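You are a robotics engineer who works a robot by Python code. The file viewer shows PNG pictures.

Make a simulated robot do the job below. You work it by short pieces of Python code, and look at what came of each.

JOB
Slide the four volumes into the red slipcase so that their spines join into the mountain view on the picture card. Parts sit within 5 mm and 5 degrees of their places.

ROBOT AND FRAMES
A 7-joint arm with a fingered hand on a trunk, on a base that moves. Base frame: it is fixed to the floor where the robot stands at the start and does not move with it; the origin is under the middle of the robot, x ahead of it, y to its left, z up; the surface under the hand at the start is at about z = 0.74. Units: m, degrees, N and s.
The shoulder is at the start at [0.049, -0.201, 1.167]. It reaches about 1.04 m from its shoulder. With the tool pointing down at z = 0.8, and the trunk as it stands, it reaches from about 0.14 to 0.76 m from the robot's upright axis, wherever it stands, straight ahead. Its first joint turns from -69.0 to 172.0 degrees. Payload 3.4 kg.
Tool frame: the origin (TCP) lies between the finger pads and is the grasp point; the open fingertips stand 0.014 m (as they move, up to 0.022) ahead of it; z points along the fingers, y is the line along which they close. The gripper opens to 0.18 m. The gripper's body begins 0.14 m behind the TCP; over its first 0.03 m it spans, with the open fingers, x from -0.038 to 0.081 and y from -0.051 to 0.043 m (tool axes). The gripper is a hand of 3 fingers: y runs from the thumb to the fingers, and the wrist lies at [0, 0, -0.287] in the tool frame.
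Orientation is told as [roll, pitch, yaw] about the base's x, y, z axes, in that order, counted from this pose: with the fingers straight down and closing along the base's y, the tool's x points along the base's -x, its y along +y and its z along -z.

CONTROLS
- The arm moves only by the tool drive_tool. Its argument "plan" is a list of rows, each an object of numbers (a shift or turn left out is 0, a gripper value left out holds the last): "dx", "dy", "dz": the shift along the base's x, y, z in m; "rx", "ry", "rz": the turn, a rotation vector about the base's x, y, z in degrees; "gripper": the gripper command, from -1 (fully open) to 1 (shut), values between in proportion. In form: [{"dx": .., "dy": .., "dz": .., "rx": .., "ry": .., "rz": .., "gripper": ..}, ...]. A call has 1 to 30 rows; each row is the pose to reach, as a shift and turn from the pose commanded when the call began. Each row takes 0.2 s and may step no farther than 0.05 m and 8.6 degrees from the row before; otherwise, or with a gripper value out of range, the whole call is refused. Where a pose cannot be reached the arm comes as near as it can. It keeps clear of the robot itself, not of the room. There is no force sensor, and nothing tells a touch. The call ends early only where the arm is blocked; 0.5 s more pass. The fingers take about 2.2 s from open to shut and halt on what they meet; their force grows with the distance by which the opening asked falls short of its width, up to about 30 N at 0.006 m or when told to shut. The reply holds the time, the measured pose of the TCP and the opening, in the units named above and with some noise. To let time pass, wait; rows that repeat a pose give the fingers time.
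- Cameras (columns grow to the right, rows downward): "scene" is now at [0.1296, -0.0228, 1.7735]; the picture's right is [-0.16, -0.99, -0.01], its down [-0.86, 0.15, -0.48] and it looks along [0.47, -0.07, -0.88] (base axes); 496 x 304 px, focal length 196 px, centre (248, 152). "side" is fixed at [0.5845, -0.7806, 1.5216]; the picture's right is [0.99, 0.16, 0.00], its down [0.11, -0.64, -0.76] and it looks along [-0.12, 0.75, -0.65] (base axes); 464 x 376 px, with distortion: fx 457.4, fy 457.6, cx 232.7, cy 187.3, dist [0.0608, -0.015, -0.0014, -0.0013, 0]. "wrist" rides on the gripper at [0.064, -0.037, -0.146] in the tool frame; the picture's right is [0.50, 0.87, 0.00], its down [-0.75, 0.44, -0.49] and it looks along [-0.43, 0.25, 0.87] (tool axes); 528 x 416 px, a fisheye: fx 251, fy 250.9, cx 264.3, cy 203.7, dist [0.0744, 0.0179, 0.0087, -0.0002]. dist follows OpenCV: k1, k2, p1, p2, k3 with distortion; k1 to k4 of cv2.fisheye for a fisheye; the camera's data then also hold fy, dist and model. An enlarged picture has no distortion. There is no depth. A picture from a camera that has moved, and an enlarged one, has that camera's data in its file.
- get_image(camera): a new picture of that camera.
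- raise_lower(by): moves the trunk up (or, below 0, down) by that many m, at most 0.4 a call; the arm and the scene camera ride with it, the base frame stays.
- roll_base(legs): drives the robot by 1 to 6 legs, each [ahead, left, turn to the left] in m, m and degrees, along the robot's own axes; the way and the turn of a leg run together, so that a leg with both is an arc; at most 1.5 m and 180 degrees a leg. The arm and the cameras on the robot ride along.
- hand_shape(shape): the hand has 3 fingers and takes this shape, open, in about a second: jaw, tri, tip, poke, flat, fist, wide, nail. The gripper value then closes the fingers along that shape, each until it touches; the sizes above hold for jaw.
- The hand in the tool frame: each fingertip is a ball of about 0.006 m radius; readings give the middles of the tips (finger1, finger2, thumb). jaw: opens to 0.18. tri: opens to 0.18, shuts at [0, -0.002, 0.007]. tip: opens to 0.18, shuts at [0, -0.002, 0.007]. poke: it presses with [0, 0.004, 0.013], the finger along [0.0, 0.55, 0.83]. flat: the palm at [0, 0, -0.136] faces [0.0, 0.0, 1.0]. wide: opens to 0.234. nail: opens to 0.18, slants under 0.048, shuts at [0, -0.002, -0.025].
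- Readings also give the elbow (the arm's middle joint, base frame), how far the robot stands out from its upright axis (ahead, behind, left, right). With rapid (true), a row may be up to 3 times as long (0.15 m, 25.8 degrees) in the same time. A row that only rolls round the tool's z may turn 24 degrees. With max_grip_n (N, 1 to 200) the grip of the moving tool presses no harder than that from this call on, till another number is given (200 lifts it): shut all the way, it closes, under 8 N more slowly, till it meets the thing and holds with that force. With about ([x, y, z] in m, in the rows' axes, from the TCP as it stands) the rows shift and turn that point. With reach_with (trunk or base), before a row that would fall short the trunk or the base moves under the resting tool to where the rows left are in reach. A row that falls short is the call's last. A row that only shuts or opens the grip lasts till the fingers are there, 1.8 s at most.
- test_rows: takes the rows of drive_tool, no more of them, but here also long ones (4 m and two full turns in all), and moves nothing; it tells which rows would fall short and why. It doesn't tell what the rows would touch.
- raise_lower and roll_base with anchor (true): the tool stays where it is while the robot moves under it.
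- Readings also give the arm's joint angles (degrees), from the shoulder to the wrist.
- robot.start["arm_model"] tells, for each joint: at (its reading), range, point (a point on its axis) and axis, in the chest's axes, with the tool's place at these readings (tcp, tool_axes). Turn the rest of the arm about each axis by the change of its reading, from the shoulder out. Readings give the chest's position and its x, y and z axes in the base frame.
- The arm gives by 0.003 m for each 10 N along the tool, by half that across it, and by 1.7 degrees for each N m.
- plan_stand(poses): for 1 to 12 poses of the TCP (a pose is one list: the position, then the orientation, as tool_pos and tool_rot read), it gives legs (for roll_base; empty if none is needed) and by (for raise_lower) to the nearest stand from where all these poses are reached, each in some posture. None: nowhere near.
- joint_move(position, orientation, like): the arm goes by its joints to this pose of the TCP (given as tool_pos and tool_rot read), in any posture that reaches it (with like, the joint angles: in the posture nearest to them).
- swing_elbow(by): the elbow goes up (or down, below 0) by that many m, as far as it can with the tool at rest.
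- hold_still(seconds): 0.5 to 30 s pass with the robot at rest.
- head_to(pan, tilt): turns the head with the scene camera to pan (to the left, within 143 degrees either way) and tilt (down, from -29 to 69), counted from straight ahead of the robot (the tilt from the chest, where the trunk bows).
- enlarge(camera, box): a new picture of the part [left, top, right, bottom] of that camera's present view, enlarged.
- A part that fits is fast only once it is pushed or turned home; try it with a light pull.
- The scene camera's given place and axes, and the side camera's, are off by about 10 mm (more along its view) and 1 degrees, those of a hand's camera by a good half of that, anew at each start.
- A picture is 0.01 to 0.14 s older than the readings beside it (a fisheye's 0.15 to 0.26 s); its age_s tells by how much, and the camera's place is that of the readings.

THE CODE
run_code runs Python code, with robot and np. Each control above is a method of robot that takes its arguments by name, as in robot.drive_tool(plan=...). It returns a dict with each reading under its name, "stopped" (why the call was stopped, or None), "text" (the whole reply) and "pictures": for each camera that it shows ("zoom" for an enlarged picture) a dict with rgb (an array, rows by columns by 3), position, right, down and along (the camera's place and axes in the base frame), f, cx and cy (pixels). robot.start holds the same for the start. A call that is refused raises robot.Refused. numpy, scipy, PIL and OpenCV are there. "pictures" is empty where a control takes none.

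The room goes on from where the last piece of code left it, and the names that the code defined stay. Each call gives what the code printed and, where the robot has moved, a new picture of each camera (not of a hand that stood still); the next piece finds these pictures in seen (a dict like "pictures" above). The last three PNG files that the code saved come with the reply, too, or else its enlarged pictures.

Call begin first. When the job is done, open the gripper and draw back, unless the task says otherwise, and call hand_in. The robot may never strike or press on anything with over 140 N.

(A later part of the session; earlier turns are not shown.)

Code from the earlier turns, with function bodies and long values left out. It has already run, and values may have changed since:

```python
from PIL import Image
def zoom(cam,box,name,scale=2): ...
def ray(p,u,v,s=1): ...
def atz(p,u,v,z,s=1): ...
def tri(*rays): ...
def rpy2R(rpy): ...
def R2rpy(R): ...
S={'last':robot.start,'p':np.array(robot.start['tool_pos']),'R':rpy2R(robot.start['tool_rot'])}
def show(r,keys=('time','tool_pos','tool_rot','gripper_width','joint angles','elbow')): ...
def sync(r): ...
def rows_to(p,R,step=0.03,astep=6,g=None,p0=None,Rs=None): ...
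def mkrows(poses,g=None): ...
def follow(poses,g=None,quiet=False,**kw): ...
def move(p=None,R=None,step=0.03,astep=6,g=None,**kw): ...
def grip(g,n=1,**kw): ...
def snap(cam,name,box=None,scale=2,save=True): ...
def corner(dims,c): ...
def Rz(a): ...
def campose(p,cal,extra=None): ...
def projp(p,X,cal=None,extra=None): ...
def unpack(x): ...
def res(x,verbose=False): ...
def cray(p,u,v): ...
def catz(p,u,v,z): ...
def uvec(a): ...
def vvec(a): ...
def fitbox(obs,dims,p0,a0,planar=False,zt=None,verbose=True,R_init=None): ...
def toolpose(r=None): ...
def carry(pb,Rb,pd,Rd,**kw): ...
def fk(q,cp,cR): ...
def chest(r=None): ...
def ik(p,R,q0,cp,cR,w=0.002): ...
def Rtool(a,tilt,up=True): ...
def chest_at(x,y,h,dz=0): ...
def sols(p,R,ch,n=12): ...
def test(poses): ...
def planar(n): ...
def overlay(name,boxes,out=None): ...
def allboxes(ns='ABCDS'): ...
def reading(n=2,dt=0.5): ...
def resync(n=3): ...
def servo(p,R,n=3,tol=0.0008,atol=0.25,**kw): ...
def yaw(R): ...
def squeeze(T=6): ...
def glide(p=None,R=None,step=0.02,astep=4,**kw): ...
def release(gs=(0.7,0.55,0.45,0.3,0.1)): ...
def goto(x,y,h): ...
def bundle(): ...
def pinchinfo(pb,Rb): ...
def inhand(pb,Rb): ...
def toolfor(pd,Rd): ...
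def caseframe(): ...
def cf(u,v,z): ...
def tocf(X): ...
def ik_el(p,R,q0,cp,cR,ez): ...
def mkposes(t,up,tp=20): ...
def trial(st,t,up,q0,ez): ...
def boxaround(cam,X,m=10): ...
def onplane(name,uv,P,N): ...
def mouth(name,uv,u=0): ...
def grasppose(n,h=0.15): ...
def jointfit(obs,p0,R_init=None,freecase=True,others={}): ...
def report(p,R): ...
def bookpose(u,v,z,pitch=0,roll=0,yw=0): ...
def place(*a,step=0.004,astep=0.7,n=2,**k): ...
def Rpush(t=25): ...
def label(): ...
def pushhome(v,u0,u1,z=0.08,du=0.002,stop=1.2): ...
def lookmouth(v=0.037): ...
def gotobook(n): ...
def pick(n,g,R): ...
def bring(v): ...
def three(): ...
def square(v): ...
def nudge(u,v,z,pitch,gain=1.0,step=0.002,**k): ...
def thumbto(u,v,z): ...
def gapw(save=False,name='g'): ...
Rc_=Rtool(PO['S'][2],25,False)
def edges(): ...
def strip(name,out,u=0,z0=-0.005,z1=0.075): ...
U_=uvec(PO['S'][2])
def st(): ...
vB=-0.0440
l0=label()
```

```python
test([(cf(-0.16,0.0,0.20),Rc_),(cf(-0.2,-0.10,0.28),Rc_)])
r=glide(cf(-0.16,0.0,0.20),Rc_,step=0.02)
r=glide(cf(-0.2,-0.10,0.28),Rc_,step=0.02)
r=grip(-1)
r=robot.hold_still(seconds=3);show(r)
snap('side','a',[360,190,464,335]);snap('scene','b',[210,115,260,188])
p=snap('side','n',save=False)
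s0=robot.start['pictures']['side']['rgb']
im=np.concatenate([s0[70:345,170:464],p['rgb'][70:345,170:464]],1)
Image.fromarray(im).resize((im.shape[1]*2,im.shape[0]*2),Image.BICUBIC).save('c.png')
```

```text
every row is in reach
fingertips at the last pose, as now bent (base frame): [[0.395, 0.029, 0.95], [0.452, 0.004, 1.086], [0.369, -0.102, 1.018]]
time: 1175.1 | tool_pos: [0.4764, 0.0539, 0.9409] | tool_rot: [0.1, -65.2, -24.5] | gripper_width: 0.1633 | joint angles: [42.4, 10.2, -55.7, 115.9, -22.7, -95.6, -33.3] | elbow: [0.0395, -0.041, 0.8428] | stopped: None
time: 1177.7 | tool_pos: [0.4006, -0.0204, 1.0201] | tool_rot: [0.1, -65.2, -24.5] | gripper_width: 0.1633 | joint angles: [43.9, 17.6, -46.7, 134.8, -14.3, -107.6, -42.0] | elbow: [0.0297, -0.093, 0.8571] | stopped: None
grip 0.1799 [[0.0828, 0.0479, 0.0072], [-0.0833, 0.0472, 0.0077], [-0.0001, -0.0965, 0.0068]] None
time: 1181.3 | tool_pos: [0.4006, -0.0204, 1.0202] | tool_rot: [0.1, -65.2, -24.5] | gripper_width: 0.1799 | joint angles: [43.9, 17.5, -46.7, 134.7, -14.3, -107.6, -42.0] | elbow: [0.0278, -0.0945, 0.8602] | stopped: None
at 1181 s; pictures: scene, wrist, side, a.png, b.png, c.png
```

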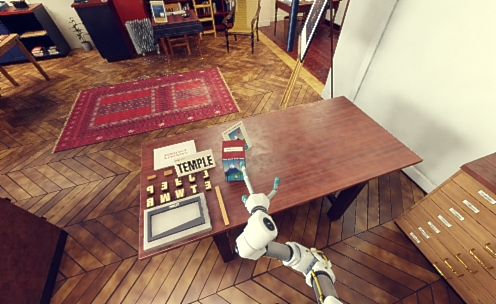

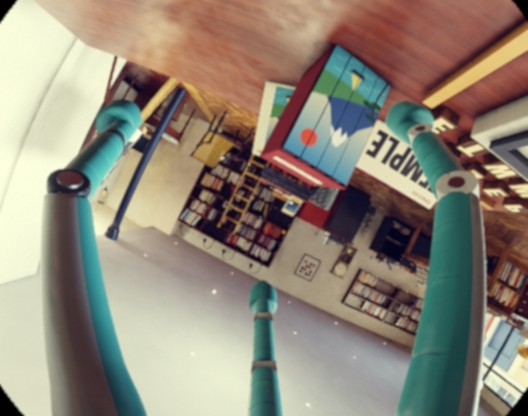

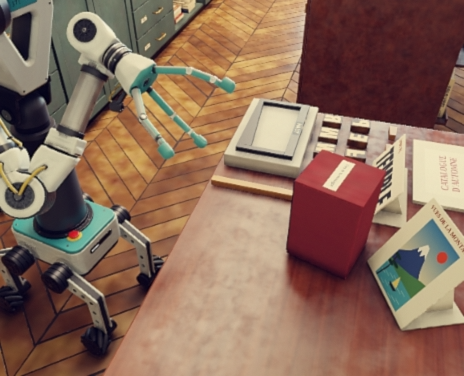

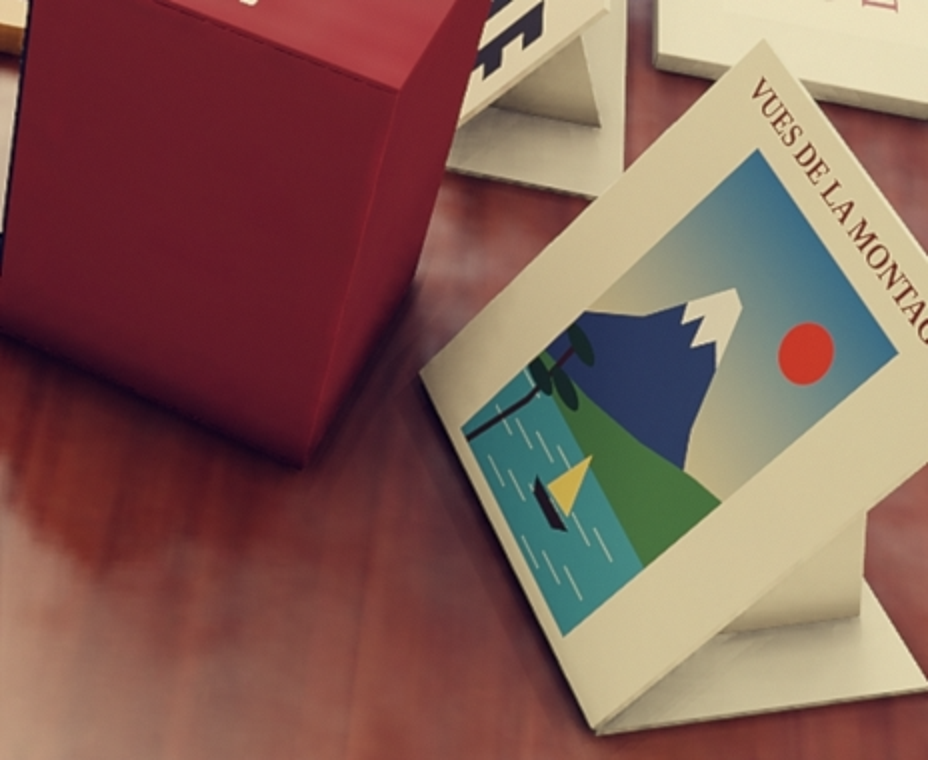

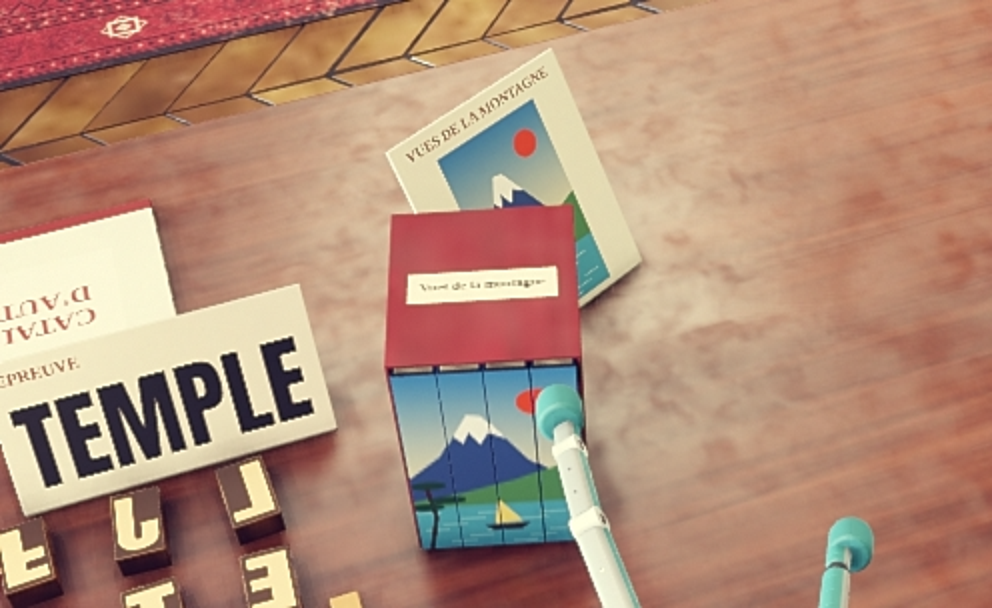

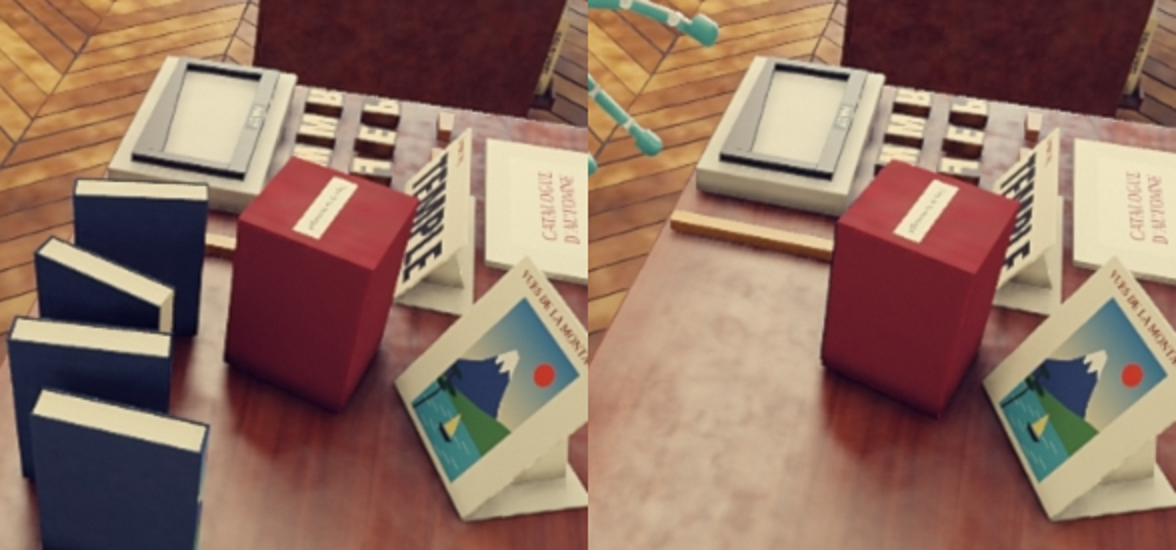

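Request:
hand_in()

```text
Handed in.
```

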